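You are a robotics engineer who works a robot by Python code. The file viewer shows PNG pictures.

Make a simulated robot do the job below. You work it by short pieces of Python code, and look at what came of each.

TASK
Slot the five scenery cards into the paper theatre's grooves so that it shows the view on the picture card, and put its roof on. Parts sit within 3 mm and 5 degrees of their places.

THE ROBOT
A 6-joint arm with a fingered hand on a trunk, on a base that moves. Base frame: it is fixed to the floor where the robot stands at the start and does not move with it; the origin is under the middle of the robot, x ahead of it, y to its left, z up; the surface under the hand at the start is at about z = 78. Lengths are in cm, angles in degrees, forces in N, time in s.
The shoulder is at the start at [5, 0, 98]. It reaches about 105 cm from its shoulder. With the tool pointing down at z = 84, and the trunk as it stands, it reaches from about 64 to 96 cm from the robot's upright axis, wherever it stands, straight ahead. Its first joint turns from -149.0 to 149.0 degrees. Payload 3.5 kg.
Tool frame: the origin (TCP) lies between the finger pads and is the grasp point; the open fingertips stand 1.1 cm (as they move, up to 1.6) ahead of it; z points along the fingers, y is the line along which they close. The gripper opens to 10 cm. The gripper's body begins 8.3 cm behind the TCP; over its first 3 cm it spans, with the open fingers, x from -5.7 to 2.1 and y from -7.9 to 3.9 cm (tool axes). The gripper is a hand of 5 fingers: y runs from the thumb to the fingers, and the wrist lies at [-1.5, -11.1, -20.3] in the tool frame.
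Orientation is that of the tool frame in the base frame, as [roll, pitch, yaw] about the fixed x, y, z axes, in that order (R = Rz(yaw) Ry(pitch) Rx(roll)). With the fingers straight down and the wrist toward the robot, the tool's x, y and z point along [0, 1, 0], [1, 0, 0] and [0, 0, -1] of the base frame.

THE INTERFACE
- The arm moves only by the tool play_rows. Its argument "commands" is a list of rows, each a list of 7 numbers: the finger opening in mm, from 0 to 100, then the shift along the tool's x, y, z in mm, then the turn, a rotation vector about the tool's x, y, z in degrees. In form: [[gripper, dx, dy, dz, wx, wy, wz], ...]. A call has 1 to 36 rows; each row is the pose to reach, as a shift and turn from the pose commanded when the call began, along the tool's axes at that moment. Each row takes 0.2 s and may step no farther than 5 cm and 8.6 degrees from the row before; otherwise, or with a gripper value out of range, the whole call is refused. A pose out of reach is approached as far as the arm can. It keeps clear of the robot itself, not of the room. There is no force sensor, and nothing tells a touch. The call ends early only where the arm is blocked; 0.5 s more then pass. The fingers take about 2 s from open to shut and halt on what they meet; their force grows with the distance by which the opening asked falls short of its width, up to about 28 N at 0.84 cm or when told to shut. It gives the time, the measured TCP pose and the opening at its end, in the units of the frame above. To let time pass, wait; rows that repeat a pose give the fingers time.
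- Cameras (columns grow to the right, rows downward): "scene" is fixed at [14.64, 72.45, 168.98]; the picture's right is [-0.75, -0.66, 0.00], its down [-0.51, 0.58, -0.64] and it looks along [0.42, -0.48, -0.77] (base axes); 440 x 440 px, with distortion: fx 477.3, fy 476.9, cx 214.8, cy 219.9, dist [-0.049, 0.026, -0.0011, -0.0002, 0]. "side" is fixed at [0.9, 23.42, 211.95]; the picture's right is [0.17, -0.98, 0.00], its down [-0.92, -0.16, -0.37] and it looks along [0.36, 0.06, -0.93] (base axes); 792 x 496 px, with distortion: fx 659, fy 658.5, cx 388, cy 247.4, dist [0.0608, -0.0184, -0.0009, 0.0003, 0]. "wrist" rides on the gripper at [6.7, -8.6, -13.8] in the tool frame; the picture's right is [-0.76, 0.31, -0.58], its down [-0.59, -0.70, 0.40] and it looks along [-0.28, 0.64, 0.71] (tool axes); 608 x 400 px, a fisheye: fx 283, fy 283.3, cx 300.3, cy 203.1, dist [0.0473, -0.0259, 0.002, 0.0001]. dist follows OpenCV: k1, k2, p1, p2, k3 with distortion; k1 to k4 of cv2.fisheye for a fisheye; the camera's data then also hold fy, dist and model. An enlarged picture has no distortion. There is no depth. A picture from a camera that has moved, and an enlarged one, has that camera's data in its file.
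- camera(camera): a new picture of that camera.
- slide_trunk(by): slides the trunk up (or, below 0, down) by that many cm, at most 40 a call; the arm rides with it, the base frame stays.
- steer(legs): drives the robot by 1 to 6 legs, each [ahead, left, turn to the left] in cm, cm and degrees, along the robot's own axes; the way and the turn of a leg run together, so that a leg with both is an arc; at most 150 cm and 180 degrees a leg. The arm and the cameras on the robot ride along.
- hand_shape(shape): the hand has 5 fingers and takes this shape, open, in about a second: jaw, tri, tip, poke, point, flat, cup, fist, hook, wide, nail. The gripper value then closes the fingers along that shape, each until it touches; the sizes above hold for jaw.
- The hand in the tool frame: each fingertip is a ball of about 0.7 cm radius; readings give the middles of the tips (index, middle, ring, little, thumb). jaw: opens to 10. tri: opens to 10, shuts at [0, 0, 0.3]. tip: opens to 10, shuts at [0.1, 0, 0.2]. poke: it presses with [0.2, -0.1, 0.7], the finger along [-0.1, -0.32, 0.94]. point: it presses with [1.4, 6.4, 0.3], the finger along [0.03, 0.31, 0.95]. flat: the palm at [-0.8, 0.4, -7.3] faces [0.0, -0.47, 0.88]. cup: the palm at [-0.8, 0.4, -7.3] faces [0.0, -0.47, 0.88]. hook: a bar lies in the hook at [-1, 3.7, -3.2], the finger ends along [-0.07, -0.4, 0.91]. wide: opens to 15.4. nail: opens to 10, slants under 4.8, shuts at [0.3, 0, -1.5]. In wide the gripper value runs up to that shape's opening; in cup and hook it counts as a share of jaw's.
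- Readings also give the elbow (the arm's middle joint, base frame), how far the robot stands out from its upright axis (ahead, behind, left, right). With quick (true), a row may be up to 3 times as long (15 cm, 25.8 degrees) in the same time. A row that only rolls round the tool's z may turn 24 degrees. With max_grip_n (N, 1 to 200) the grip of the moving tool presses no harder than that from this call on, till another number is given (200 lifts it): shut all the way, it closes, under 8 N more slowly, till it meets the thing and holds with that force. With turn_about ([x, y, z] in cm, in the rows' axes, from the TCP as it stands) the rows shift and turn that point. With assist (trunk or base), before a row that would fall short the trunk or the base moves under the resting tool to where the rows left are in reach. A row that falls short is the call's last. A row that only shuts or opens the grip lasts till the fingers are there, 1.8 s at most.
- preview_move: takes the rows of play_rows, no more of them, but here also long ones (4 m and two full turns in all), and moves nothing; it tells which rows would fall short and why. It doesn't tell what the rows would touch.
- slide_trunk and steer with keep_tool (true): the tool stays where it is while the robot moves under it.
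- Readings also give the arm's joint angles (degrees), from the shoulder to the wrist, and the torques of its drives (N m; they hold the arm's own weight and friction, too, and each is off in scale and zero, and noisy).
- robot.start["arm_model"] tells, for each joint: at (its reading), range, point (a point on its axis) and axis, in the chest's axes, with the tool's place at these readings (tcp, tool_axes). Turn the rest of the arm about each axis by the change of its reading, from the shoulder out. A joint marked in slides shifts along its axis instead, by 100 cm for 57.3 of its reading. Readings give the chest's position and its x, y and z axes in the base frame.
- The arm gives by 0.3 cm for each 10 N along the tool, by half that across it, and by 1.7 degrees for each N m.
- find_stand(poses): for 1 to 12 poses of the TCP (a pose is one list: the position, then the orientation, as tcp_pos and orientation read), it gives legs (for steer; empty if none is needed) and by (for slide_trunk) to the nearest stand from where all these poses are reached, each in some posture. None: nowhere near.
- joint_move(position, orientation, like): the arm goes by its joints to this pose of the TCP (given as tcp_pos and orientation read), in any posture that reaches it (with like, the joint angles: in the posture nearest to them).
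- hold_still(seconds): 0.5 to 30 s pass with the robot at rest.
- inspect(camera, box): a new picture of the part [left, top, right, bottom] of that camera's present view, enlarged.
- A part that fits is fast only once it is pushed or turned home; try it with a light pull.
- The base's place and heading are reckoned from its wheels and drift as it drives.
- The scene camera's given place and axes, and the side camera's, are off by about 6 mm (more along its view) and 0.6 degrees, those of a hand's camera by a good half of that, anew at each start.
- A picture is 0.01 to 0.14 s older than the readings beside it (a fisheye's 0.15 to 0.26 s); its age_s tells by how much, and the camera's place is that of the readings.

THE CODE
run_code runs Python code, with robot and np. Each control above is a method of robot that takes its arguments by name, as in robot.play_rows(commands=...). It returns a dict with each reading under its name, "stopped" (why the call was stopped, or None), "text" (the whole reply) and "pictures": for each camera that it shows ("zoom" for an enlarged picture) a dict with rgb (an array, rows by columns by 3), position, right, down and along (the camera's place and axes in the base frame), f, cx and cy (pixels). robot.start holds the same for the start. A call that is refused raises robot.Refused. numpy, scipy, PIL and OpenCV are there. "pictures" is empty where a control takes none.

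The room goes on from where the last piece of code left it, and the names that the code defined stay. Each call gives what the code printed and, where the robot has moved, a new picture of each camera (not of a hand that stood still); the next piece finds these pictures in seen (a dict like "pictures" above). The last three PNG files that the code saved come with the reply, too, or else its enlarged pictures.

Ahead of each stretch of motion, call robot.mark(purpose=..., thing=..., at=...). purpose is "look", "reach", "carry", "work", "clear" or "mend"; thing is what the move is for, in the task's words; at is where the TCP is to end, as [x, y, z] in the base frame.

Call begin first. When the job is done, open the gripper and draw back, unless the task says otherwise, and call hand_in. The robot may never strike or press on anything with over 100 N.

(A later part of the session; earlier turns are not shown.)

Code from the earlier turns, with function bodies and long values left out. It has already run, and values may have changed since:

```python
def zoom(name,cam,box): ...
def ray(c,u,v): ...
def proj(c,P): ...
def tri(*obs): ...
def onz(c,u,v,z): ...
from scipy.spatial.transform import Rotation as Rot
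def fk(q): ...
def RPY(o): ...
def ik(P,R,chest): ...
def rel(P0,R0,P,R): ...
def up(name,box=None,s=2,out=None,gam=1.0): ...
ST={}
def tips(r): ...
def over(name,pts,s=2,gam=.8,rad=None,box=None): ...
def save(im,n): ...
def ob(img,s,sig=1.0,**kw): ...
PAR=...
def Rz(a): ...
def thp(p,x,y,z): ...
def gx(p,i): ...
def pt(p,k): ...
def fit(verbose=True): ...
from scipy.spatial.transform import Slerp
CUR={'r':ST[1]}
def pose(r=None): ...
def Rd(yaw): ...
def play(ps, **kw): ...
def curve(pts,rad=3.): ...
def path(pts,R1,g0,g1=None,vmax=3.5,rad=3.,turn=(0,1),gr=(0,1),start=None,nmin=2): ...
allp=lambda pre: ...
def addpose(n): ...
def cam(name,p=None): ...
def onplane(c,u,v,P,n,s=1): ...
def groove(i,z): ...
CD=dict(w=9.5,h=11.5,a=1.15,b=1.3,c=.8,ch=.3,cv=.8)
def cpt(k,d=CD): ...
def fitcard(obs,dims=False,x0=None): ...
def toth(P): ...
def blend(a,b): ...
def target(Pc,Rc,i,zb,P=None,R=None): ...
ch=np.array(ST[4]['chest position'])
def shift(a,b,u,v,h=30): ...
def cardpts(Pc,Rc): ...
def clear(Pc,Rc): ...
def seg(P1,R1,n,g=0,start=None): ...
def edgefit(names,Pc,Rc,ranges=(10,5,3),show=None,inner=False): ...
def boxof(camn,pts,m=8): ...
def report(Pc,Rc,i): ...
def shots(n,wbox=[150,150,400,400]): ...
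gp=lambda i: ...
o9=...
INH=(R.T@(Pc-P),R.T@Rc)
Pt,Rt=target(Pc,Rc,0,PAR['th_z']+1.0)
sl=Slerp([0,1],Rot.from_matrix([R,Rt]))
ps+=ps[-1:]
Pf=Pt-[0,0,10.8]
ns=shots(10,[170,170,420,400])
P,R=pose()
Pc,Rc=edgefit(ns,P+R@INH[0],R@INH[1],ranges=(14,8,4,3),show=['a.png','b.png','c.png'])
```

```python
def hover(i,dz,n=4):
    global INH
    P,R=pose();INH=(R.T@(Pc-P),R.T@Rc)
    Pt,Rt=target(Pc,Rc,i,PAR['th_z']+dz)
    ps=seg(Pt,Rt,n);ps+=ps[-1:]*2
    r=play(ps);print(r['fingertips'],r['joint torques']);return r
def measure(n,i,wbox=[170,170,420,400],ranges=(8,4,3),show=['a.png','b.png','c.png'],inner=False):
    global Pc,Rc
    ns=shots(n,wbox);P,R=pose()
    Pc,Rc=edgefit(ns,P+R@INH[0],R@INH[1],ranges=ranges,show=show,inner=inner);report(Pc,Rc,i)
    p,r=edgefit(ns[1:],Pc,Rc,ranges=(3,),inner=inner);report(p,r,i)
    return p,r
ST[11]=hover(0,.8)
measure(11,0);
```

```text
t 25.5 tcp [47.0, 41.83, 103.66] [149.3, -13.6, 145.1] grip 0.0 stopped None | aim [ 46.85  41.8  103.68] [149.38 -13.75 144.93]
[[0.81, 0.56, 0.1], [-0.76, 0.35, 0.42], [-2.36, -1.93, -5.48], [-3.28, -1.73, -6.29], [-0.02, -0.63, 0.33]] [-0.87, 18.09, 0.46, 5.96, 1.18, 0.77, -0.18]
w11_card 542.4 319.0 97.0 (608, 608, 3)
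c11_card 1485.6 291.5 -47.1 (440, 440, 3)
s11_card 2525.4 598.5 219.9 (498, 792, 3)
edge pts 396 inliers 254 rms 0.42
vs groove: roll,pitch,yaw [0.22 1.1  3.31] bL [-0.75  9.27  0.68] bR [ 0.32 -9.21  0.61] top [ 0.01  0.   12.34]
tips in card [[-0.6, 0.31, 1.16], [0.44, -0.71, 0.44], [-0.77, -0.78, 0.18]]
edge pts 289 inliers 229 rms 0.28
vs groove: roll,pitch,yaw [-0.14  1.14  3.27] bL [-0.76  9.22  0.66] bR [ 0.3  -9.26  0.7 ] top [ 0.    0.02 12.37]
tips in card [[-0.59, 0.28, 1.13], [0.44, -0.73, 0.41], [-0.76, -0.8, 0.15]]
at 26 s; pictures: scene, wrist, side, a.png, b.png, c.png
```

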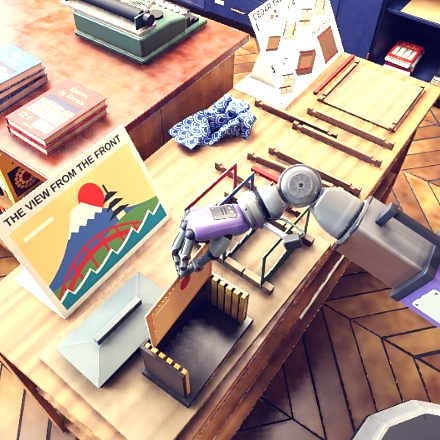

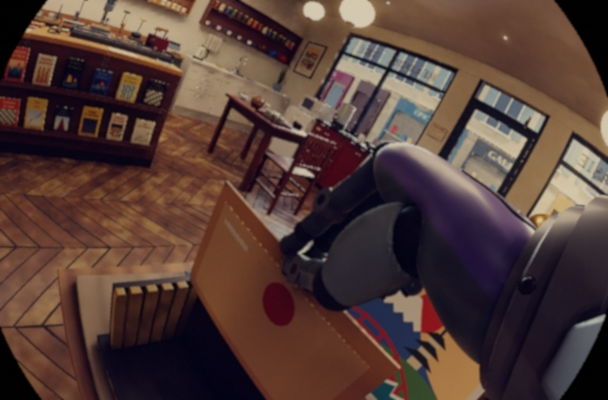

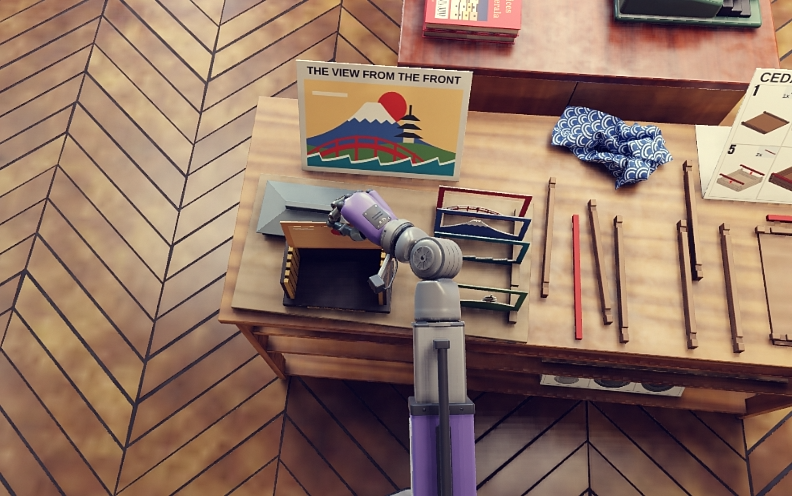

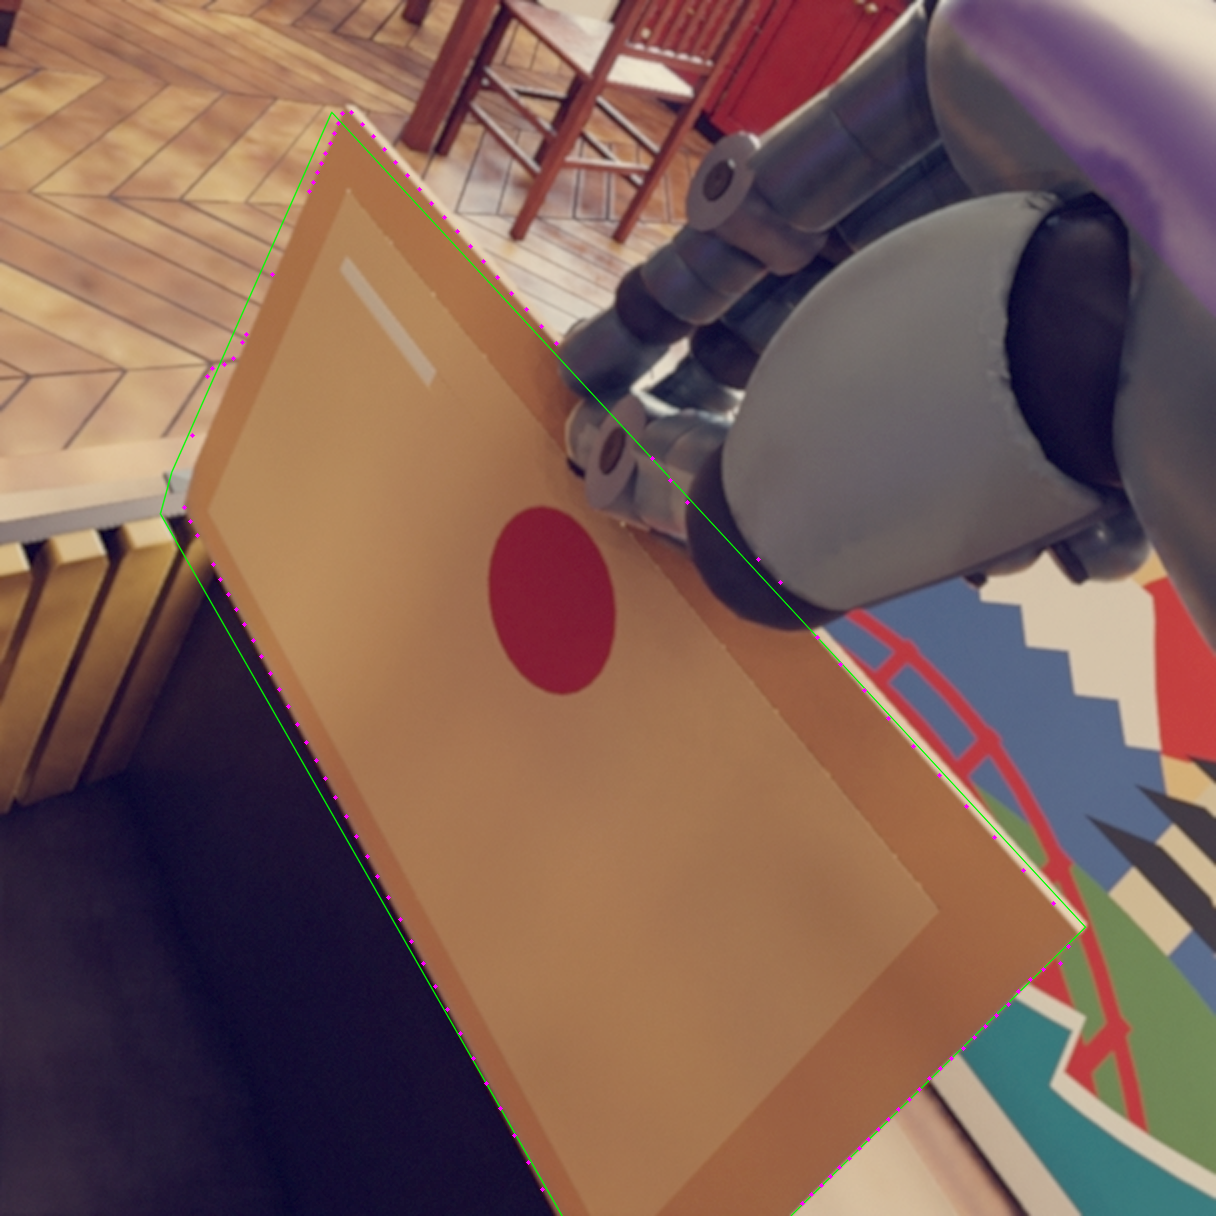

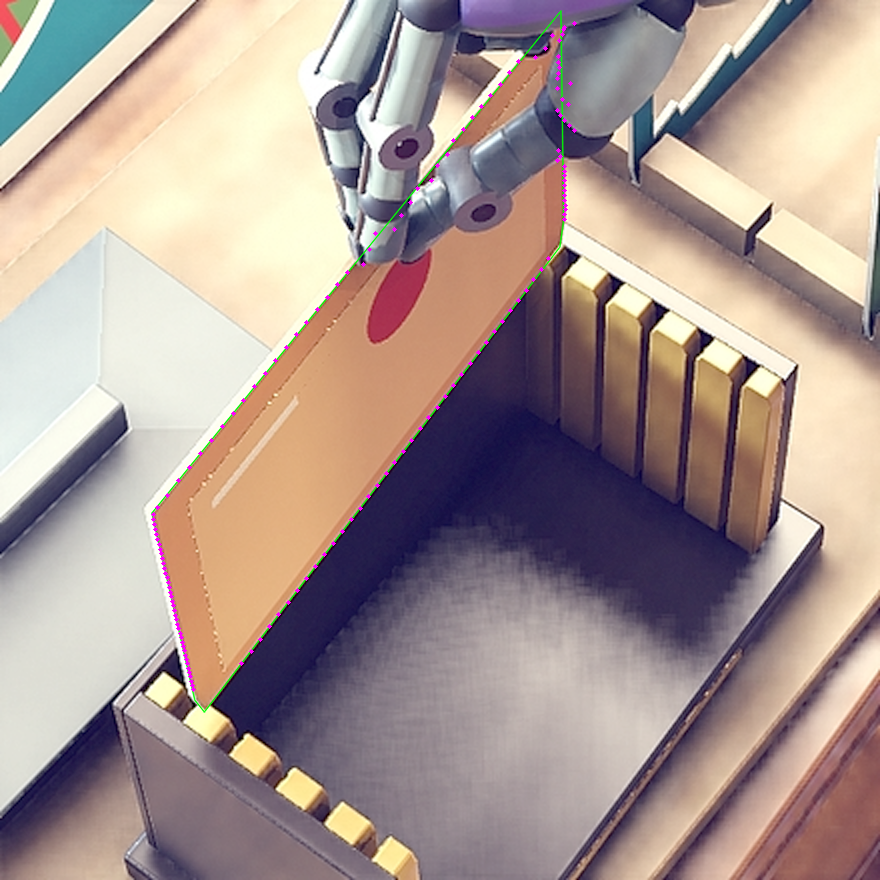

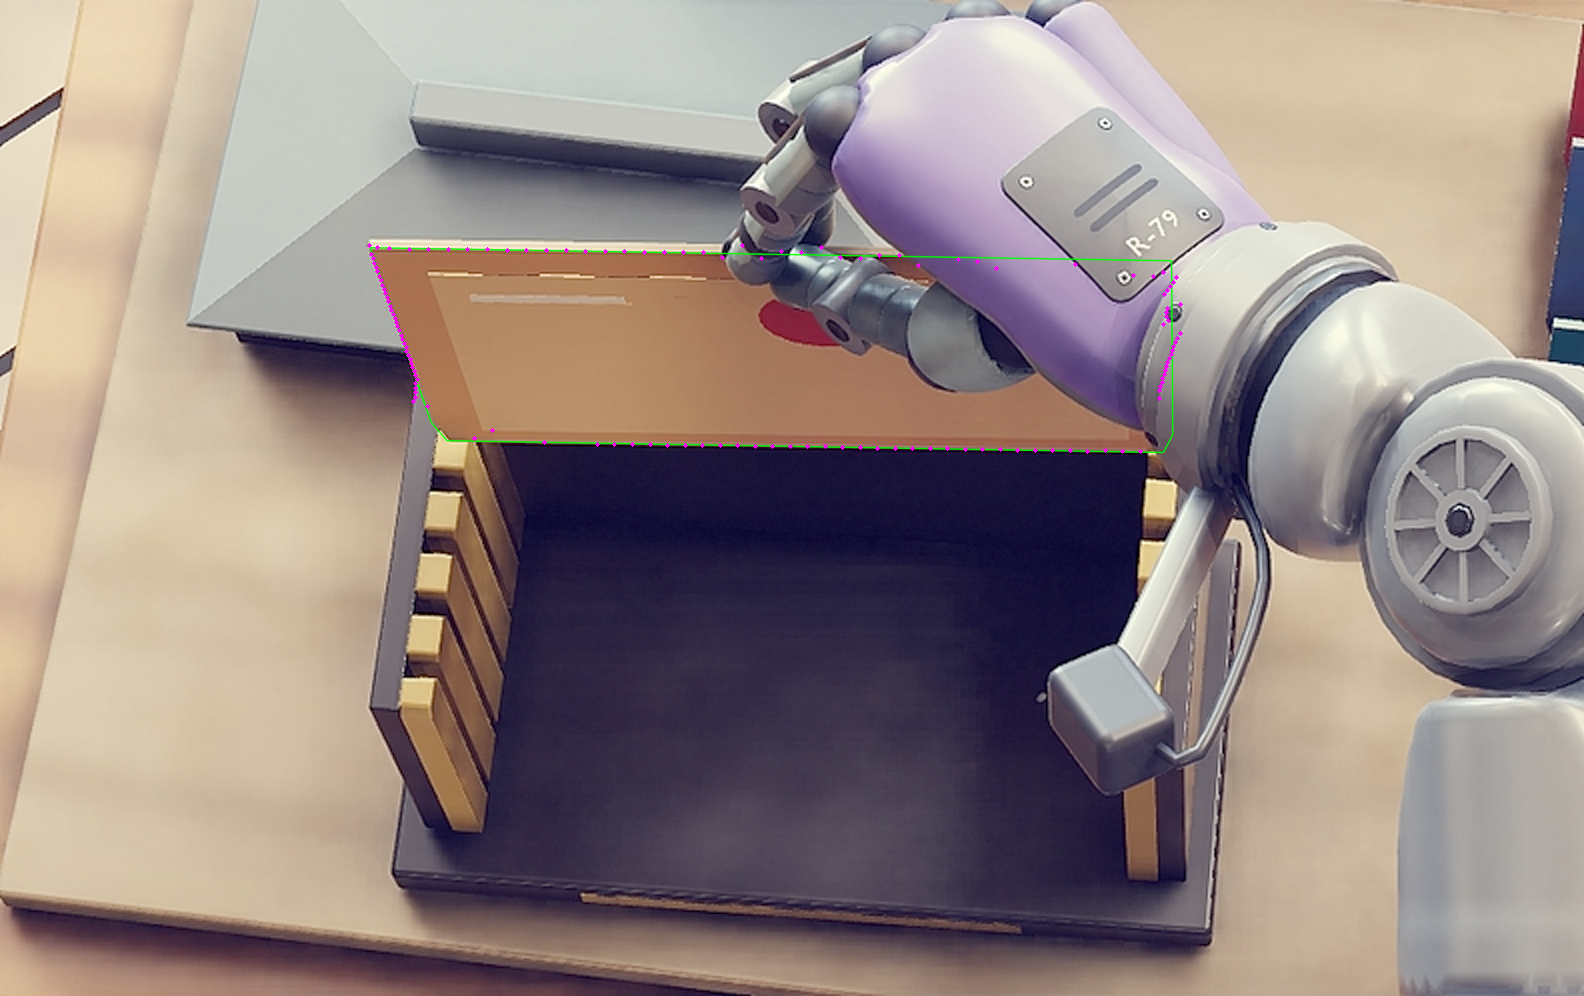

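```python
P,R=pose();INH=(R.T@(Pc-P),R.T@Rc)
for k in (12,13):
    r=robot.hold_still(seconds=0.5);CUR['r']=r;ST[k]=r;print(r['time'],r['tcp_pos'],r['fingertips'])
    measure(k,0,ranges=(12,6,3),show=['a.png','b.png','c.png'] if k==13 else None)
    P,R=pose();INH=(R.T@(Pc-P),R.T@Rc)
```

```text
26.0 [47.0, 41.83, 103.66] [[0.89, 0.36, 0.1], [-0.76, 0.35, 0.42], [-2.23, -1.8, -5.28], [-3.21, -1.69, -6.16], [-0.02, -0.63, 0.33]]
w12_card 542.4 319.0 97.0 (608, 608, 3)
c12_card 1485.6 291.5 -47.1 (440, 440, 3)
s12_card 2525.4 598.5 219.9 (498, 792, 3)
edge pts 422 inliers 270 rms 0.43
vs groove: roll,pitch,yaw [-0.41  1.97  3.44] bL [-0.94  9.16  0.58] bR [ 0.17 -9.31  0.71] top [ 0.01  0.03 12.34]
tips in card [[-0.81, 0.21, 1.07], [0.42, -0.75, 0.44], [-0.78, -0.81, 0.17]]
edge pts 285 inliers 219 rms 0.29
vs groove: roll,pitch,yaw [-1.68  1.93  2.87] bL [-0.83  8.89  0.38] bR [ 0.11 -9.59  0.93] top [ 0.01  0.02 12.34]
tips in card [[-0.81, 0.2, 1.07], [0.43, -0.73, 0.42], [-0.77, -0.8, 0.15]]
26.5 [47.0, 41.82, 103.66] [[0.89, 0.36, 0.1], [-0.76, 0.35, 0.42], [-2.29, -1.78, -5.17], [-3.2, -1.71, -5.98], [-0.02, -0.63, 0.33]]
w13_card 542.4 319.0 97.0 (608, 608, 3)
c13_card 1485.6 291.5 -47.1 (440, 440, 3)
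s13_card 2525.4 598.5 219.9 (498, 792, 3)
edge pts 423 inliers 264 rms 0.38
vs groove: roll,pitch,yaw [-0.97  1.87  2.98] bL [-0.83  9.04  0.46] bR [ 0.15 -9.44  0.77] top [ 0.03  0.02 12.3 ]
tips in card [[-0.83, 0.2, 1.11], [0.41, -0.74, 0.47], [-0.79, -0.81, 0.2]]
edge pts 288 inliers 226 rms 0.27
vs groove: roll,pitch,yaw [-0.94  1.83  2.92] bL [-0.82  9.05  0.5 ] bR [ 0.13 -9.44  0.8 ] top [ 0.02  0.02 12.34]
tips in card [[-0.81, 0.2, 1.07], [0.42, -0.74, 0.43], [-0.78, -0.81, 0.16]]
at 27 s; pictures: scene, wrist, side, a.png, b.png, c.png
```

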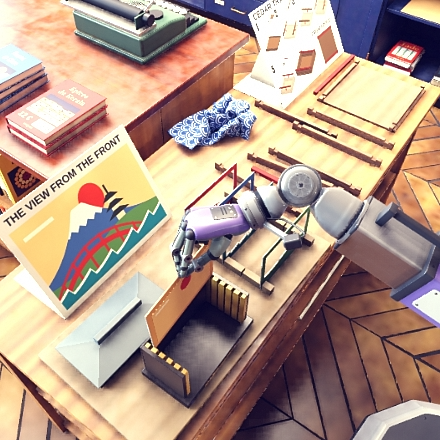

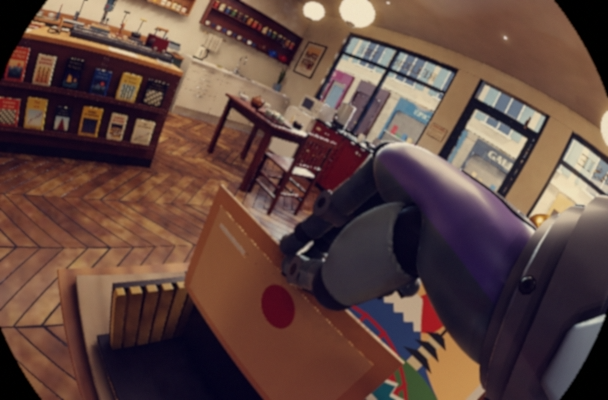

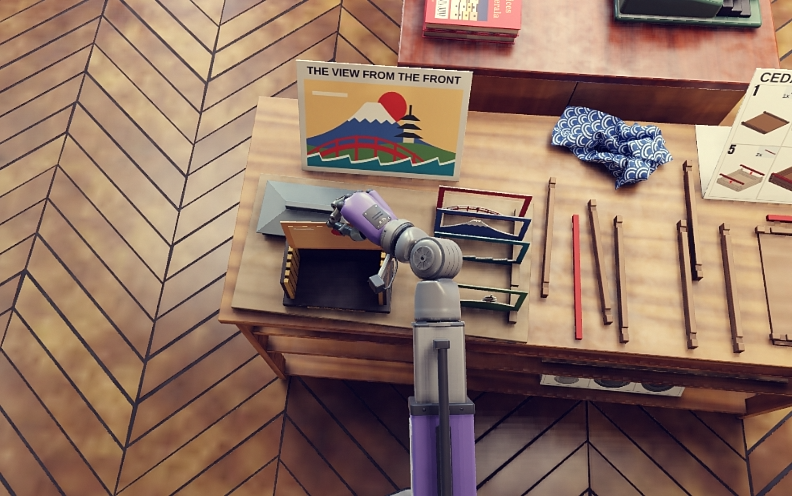

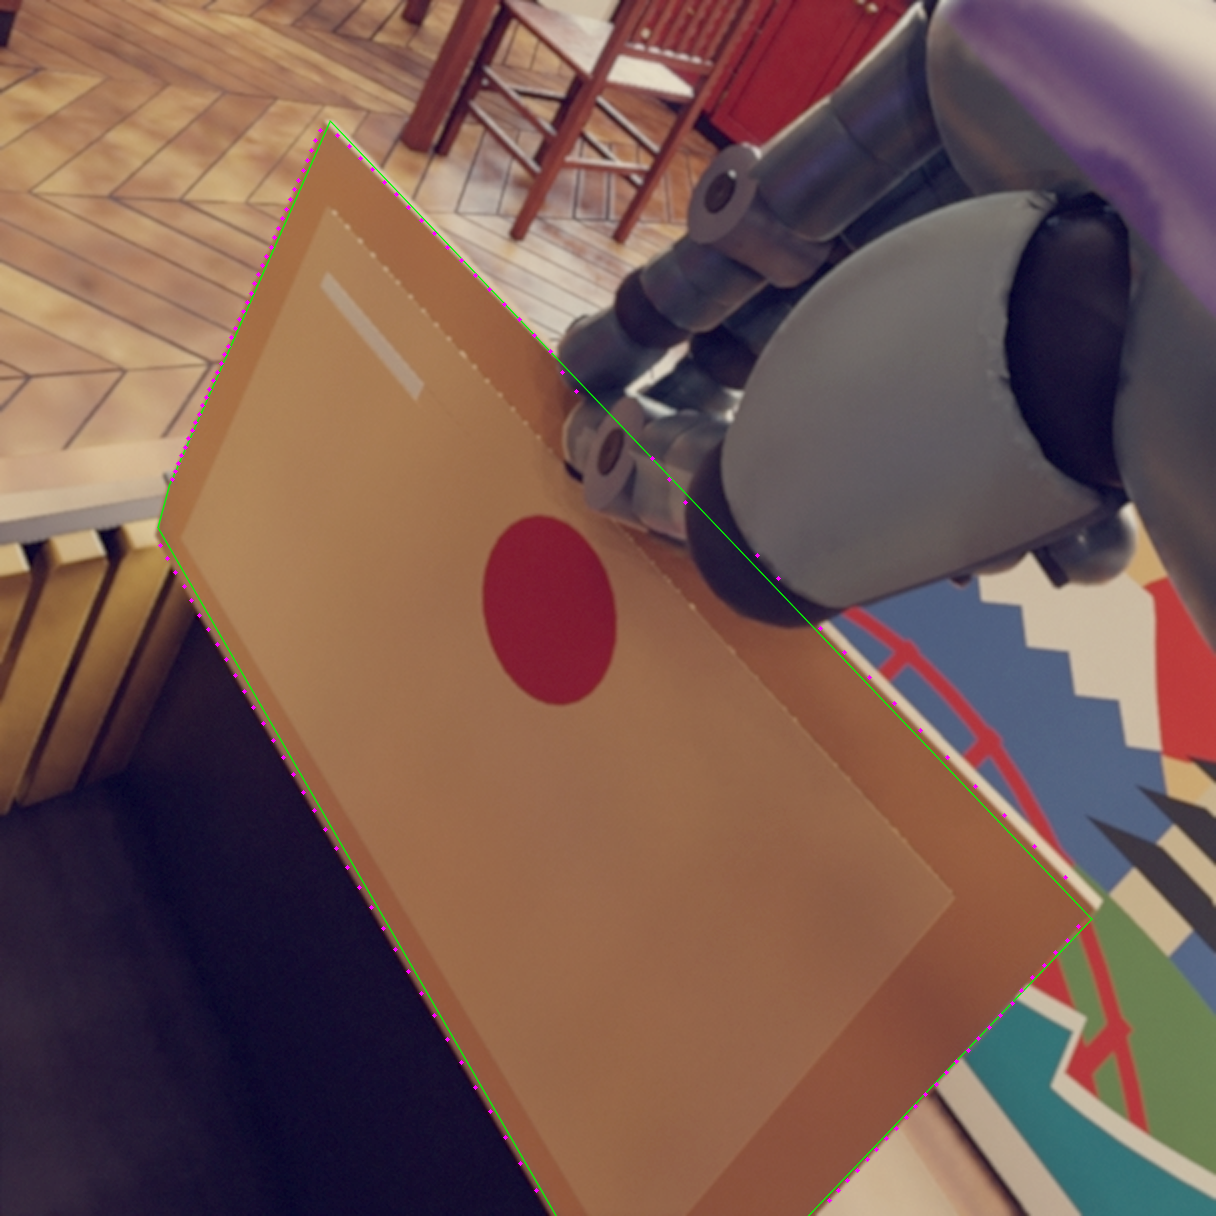

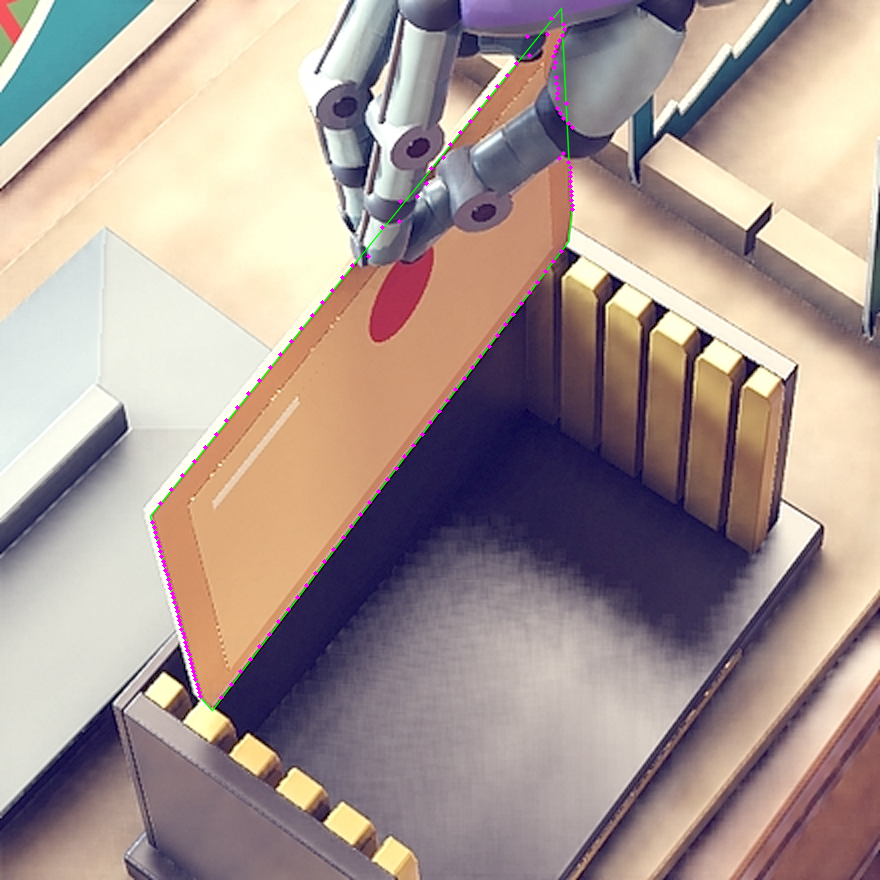

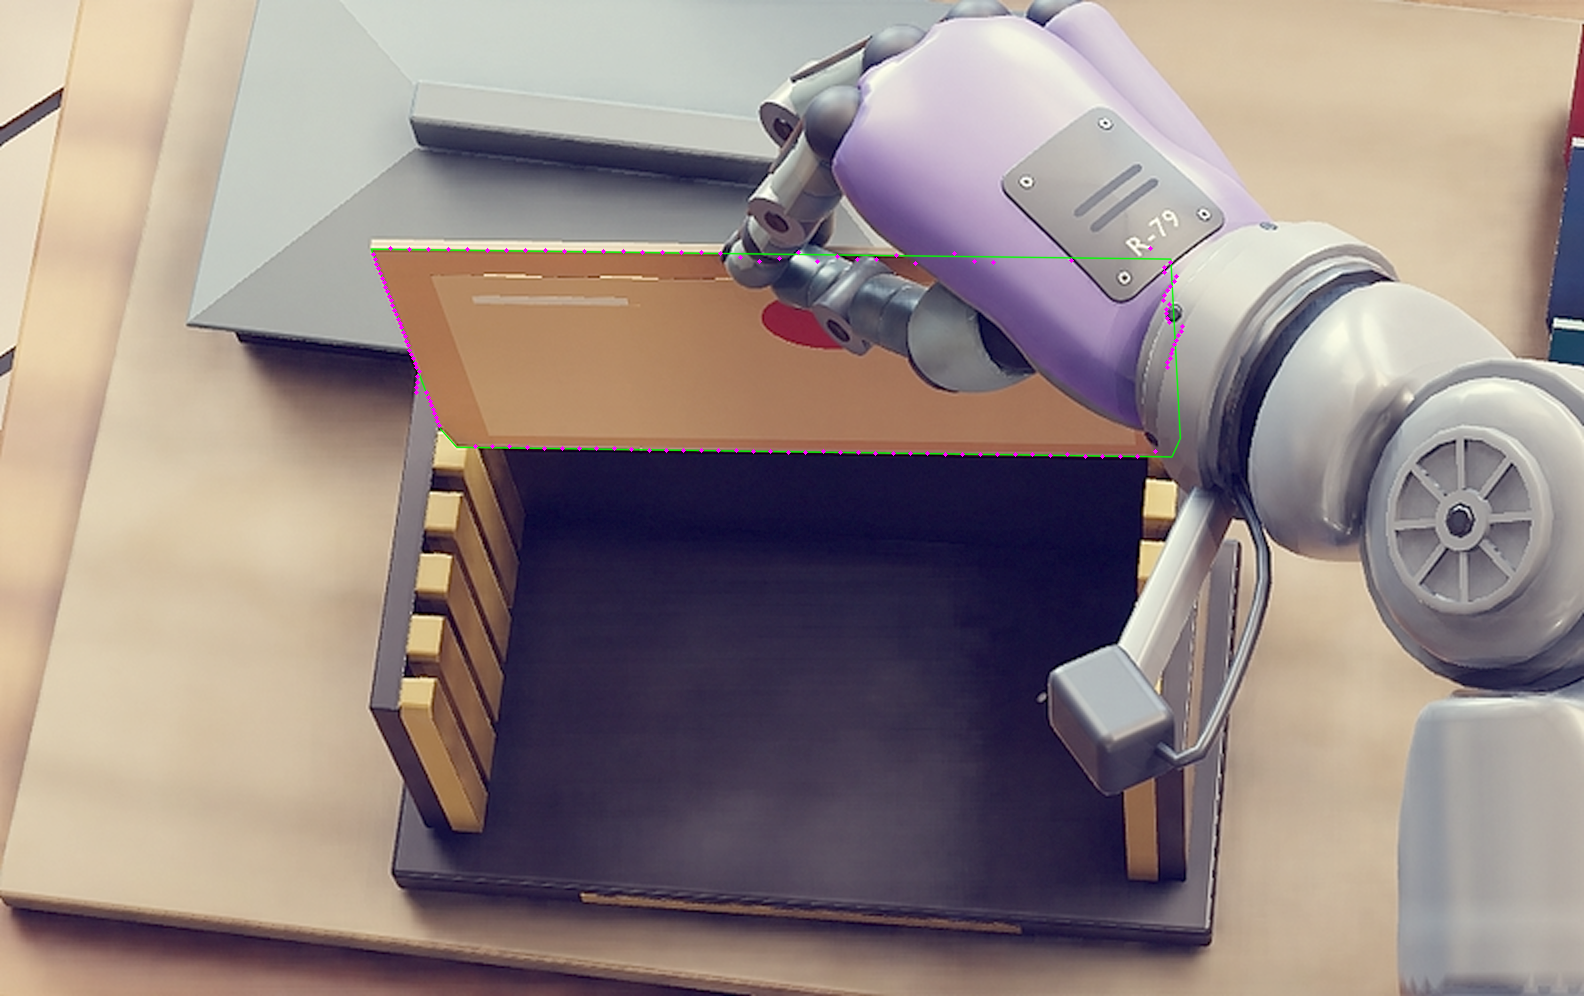

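```python
def align(i,dz,keep_pitch=True):
    # hand pose that puts the card's lower edge on the groove line; pitch is left as it hangs
    P,R=pose();e=Rot.from_matrix(Rz(PAR['th_a']).T@Rc).as_euler('xyz',degrees=True)
    Rt=Rz(PAR['th_a'])@Rot.from_euler('xyz',[0,e[1] if keep_pitch else 0,0],degrees=True).as_matrix()
    Pt=groove(i,PAR['th_z']+dz)-Rt@[0,0,-CD['h']];D=Rt@Rc.T
    return Pt+D@(P-Pc),D@R
Pc,Rc=edgefit(['c13_card','s13_card'],Pc,Rc,ranges=(3,))
P,R=pose();INH=(R.T@(Pc-P),R.T@Rc)
Pt,Rt=align(0,.5);ps=seg(Pt,Rt,3);ps+=ps[-1:]
ST[14]=play(ps);print(ST[14]['fingertips'])
measure(14,0,ranges=(10,6,3));
```

```text
edge pts 288 inliers 226 rms 0.27
t 27.4 tcp [47.21, 41.72, 103.35] [148.6, -14.3, 142.2] grip 0.0 stopped None | aim [ 47.32  41.84 103.5 ] [148.6  -14.35 142.12]
[[0.89, 0.36, 0.1], [-0.76, 0.35, 0.42], [-2.29, -1.78, -5.17], [-3.2, -1.71, -5.98], [-0.02, -0.63, 0.33]]
w14_card 542.4 319.0 97.0 (608, 608, 3)
c14_card 1485.6 291.5 -47.1 (440, 440, 3)
s14_card 2525.4 598.5 219.9 (498, 792, 3)
edge pts 426 inliers 285 rms 0.34
vs groove: roll,pitch,yaw [-0.75  2.    0.02] bL [-0.18  9.09  0.53] bR [-0.16 -9.42  0.77] top [ 0.24 -0.02 12.33]
tips in card [[-0.8, 0.09, 0.78], [0.44, -0.84, 0.13], [-0.75, -0.91, -0.15]]
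edge pts 289 inliers 235 rms 0.26
vs groove: roll,pitch,yaw [-1.06  2.05 -0.03] bL [-0.11  8.97  0.31] bR [-0.1  -9.53  0.65] top [ 0.31 -0.06 12.16]
tips in card [[-0.88, 0.14, 0.94], [0.36, -0.79, 0.29], [-0.83, -0.86, 0.01]]
at 27 s; pictures: scene, wrist, side, a.png, b.png, c.png
```

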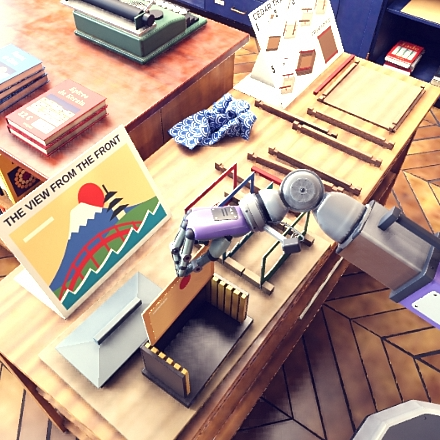

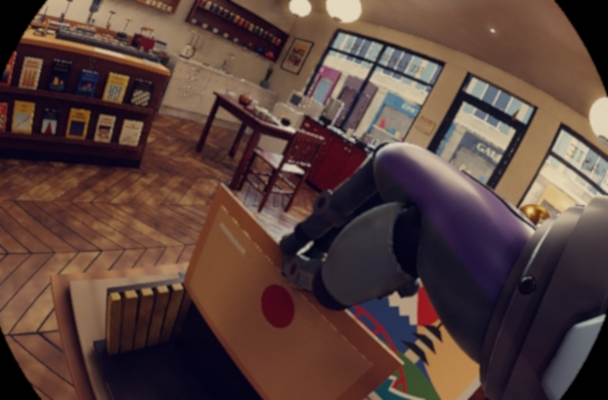

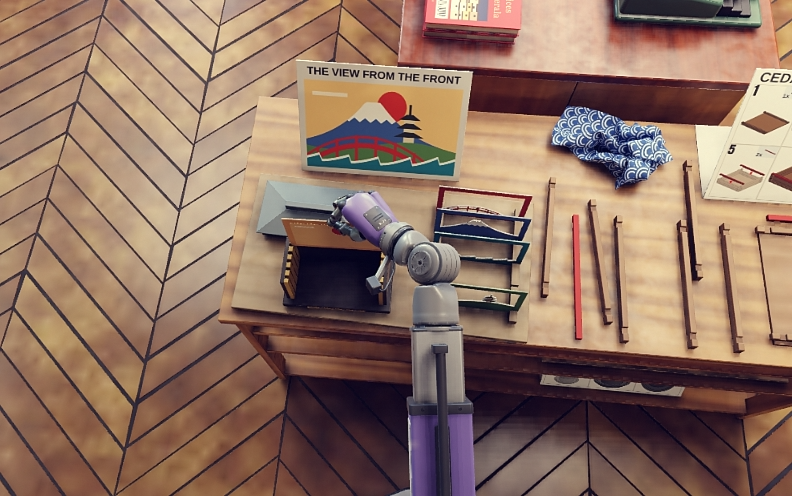

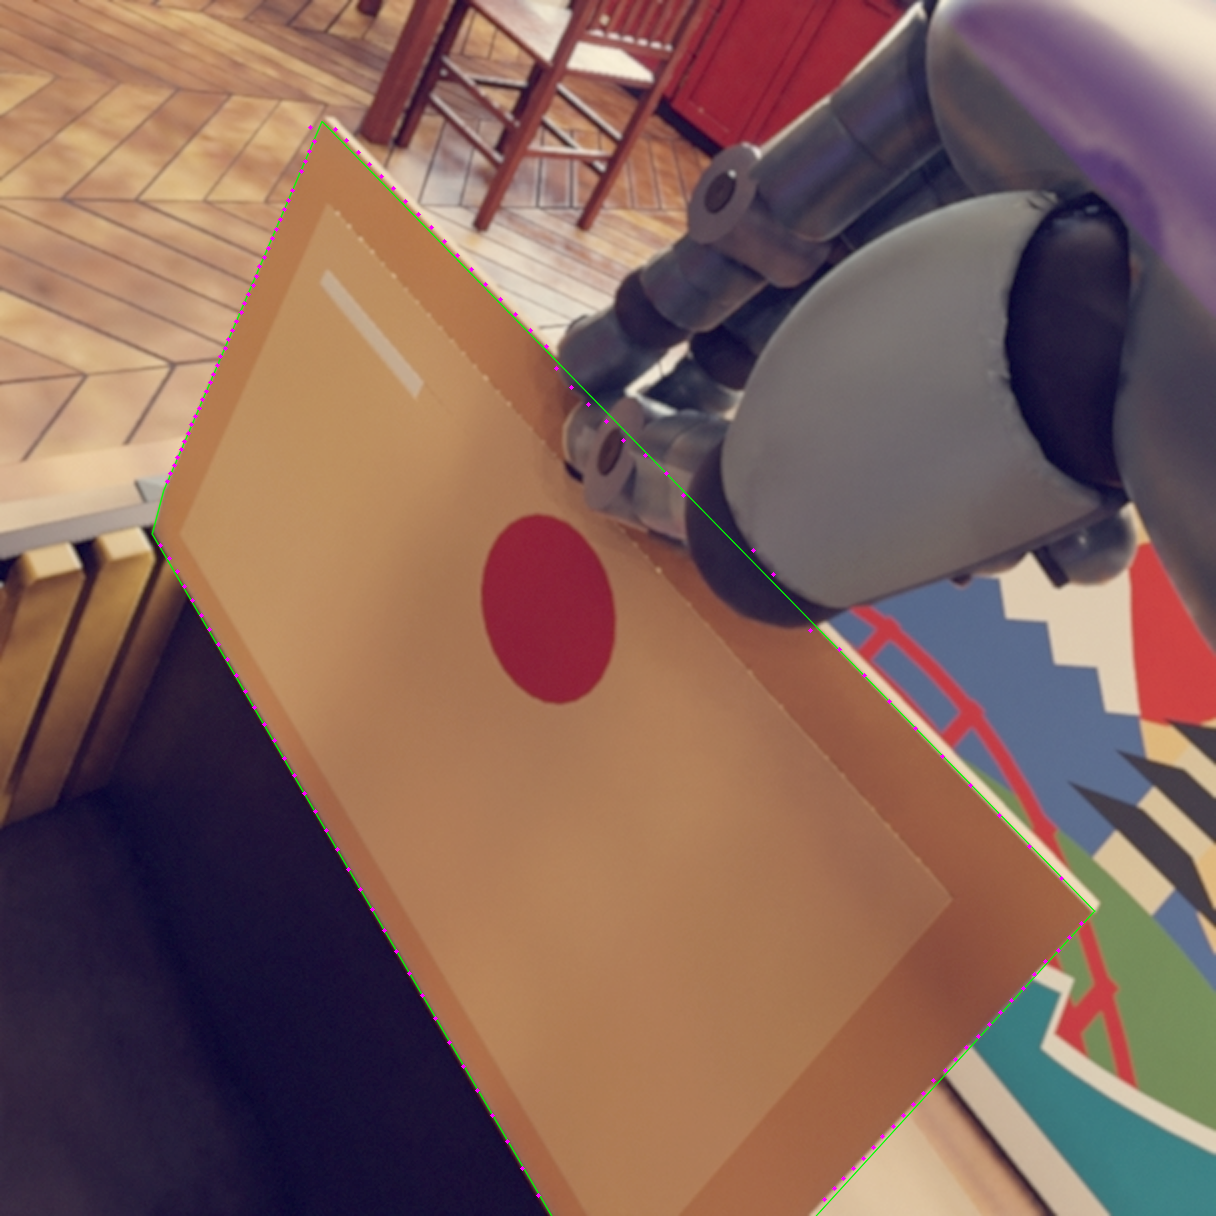

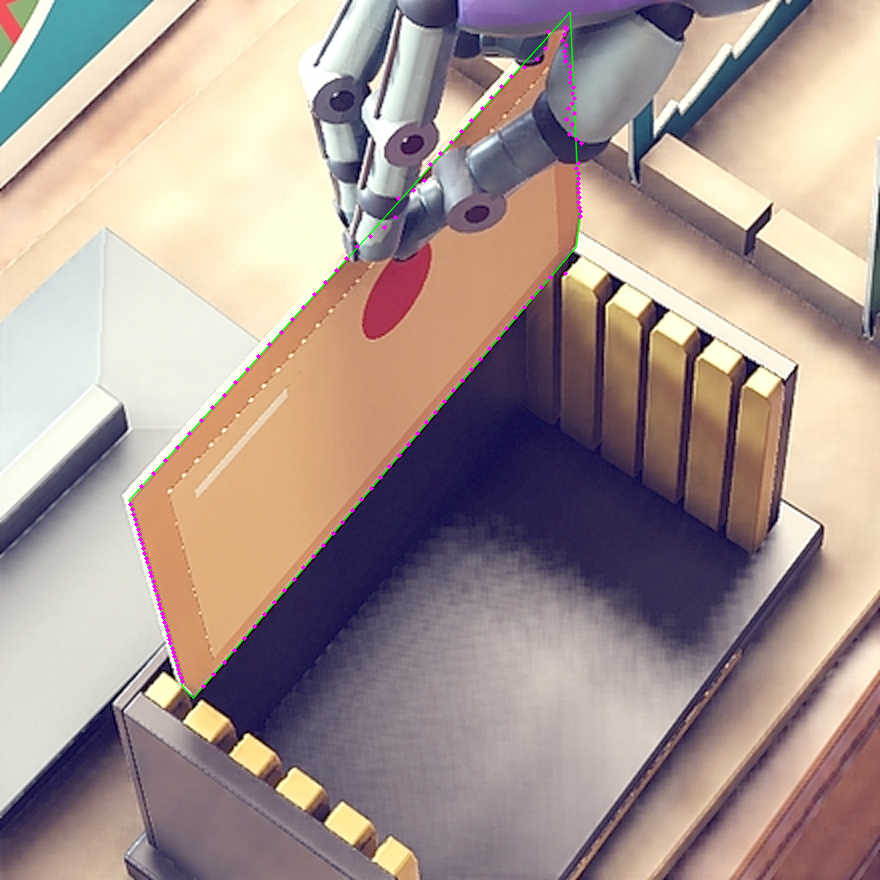

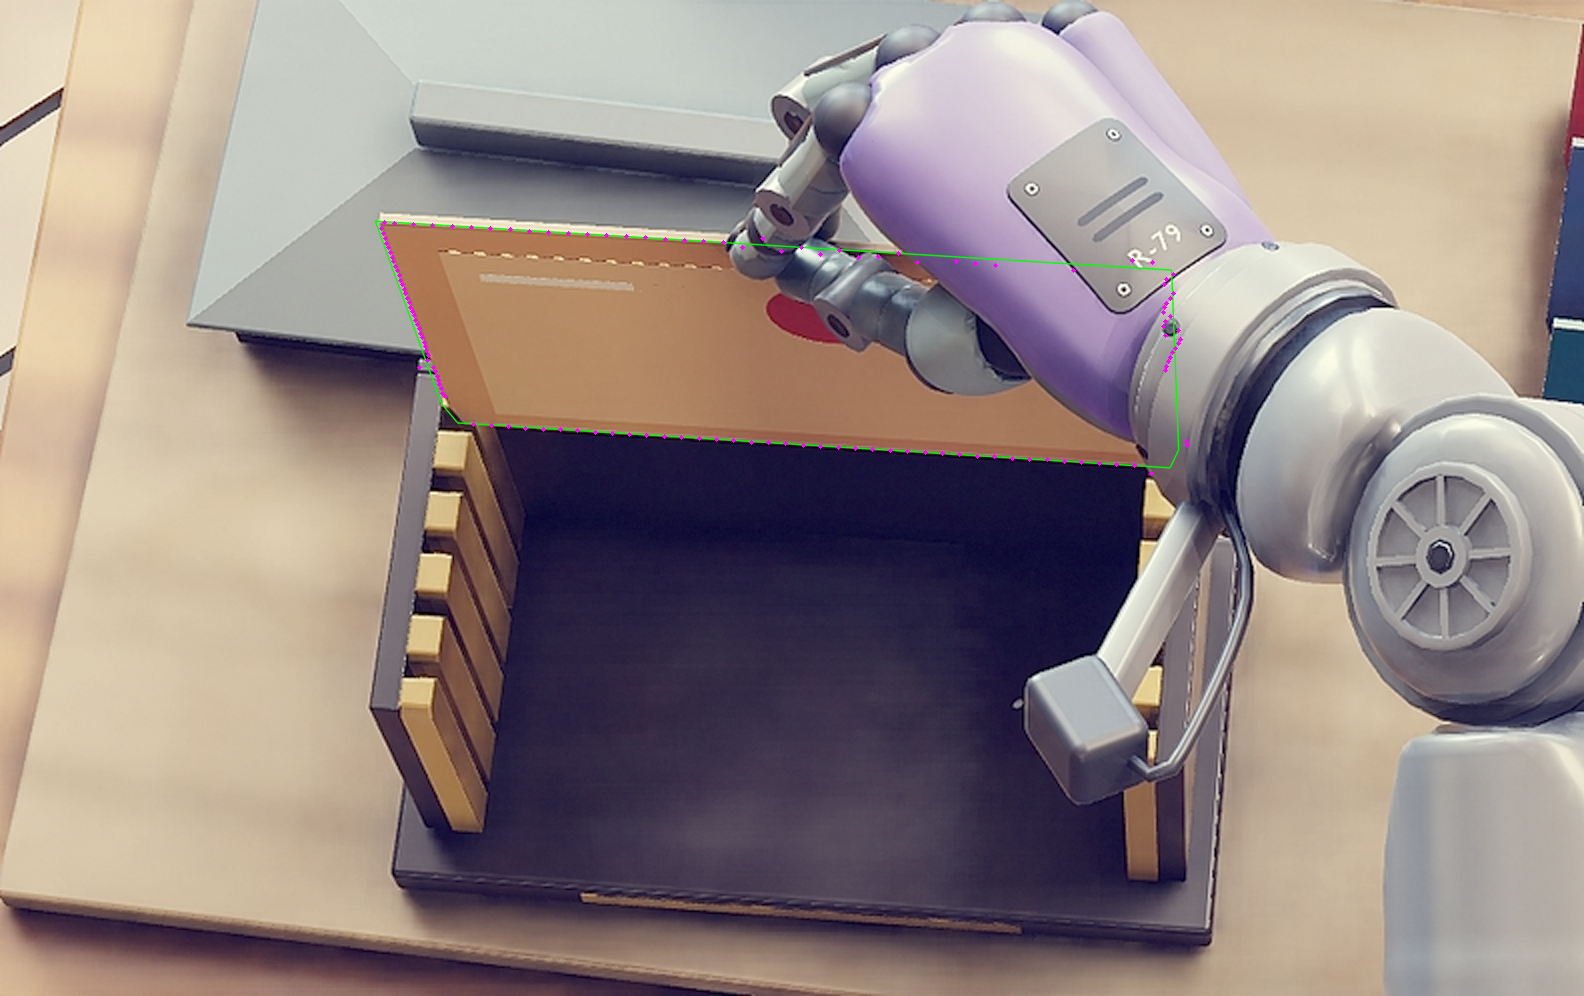

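```python
Pc,Rc=edgefit(['c14_card','s14_card'],Pc,Rc,ranges=(3,))
P,R=pose();INH=(R.T@(Pc-P),R.T@Rc);RT=Rz(PAR['th_a'])
d=RT@[.08,.25,0]
robot.mark(purpose='carry',thing='sky scenery card',at=list(P+d-[0,0,10]))
ps=[(0,P+d,R),(0,P+d-[0,0,.15],R)]+[(0,P+d-[0,0,z],R) for z in(.5,.95,1.4,1.7,1.7)]
ST[15]=play(ps);print(ST[15]['fingertips'],ST[15]['joint torques'])
measure(15,0,ranges=(10,6,3));
```

```text
edge pts 289 inliers 235 rms 0.26
t 28.9 tcp [47.24, 42.14, 101.75] [148.6, -14.4, 142.3] grip 0.0 stopped None | aim [ 47.26  41.98 101.65] [148.6 -14.3 142.2]
[[0.89, 0.36, 0.1], [-0.76, 0.35, 0.42], [-2.29, -1.78, -5.17], [-3.2, -1.71, -5.98], [-0.02, -0.63, 0.33]] [-1.37, 18.02, 0.09, 5.35, 1.13, 0.77, -0.22]
w15_card 542.4 319.0 97.0 (608, 608, 3)
c15_card 1485.6 291.5 -47.1 (440, 440, 3)
s15_card 2525.4 598.5 219.9 (498, 792, 3)
edge pts 423 inliers 329 rms 0.31
vs groove: roll,pitch,yaw [-0.73  2.2   0.03] bL [-0.07  9.35 -1.23] bR [-0.05 -9.17 -1.  ] top [ 0.39  0.24 10.57]
tips in card [[-0.88, 0.25, 0.94], [0.36, -0.68, 0.29], [-0.84, -0.75, 0.01]]
edge pts 287 inliers 229 rms 0.3
vs groove: roll,pitch,yaw [-0.84  2.27  0.06] bL [-0.07  9.32 -1.28] bR [-0.04 -9.19 -1.01] top [ 0.41  0.24 10.54]
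tips in card [[-0.91, 0.25, 0.97], [0.34, -0.68, 0.32], [-0.86, -0.75, 0.04]]
at 29 s; pictures: scene, wrist, side, a.png, b.png, c.png
```

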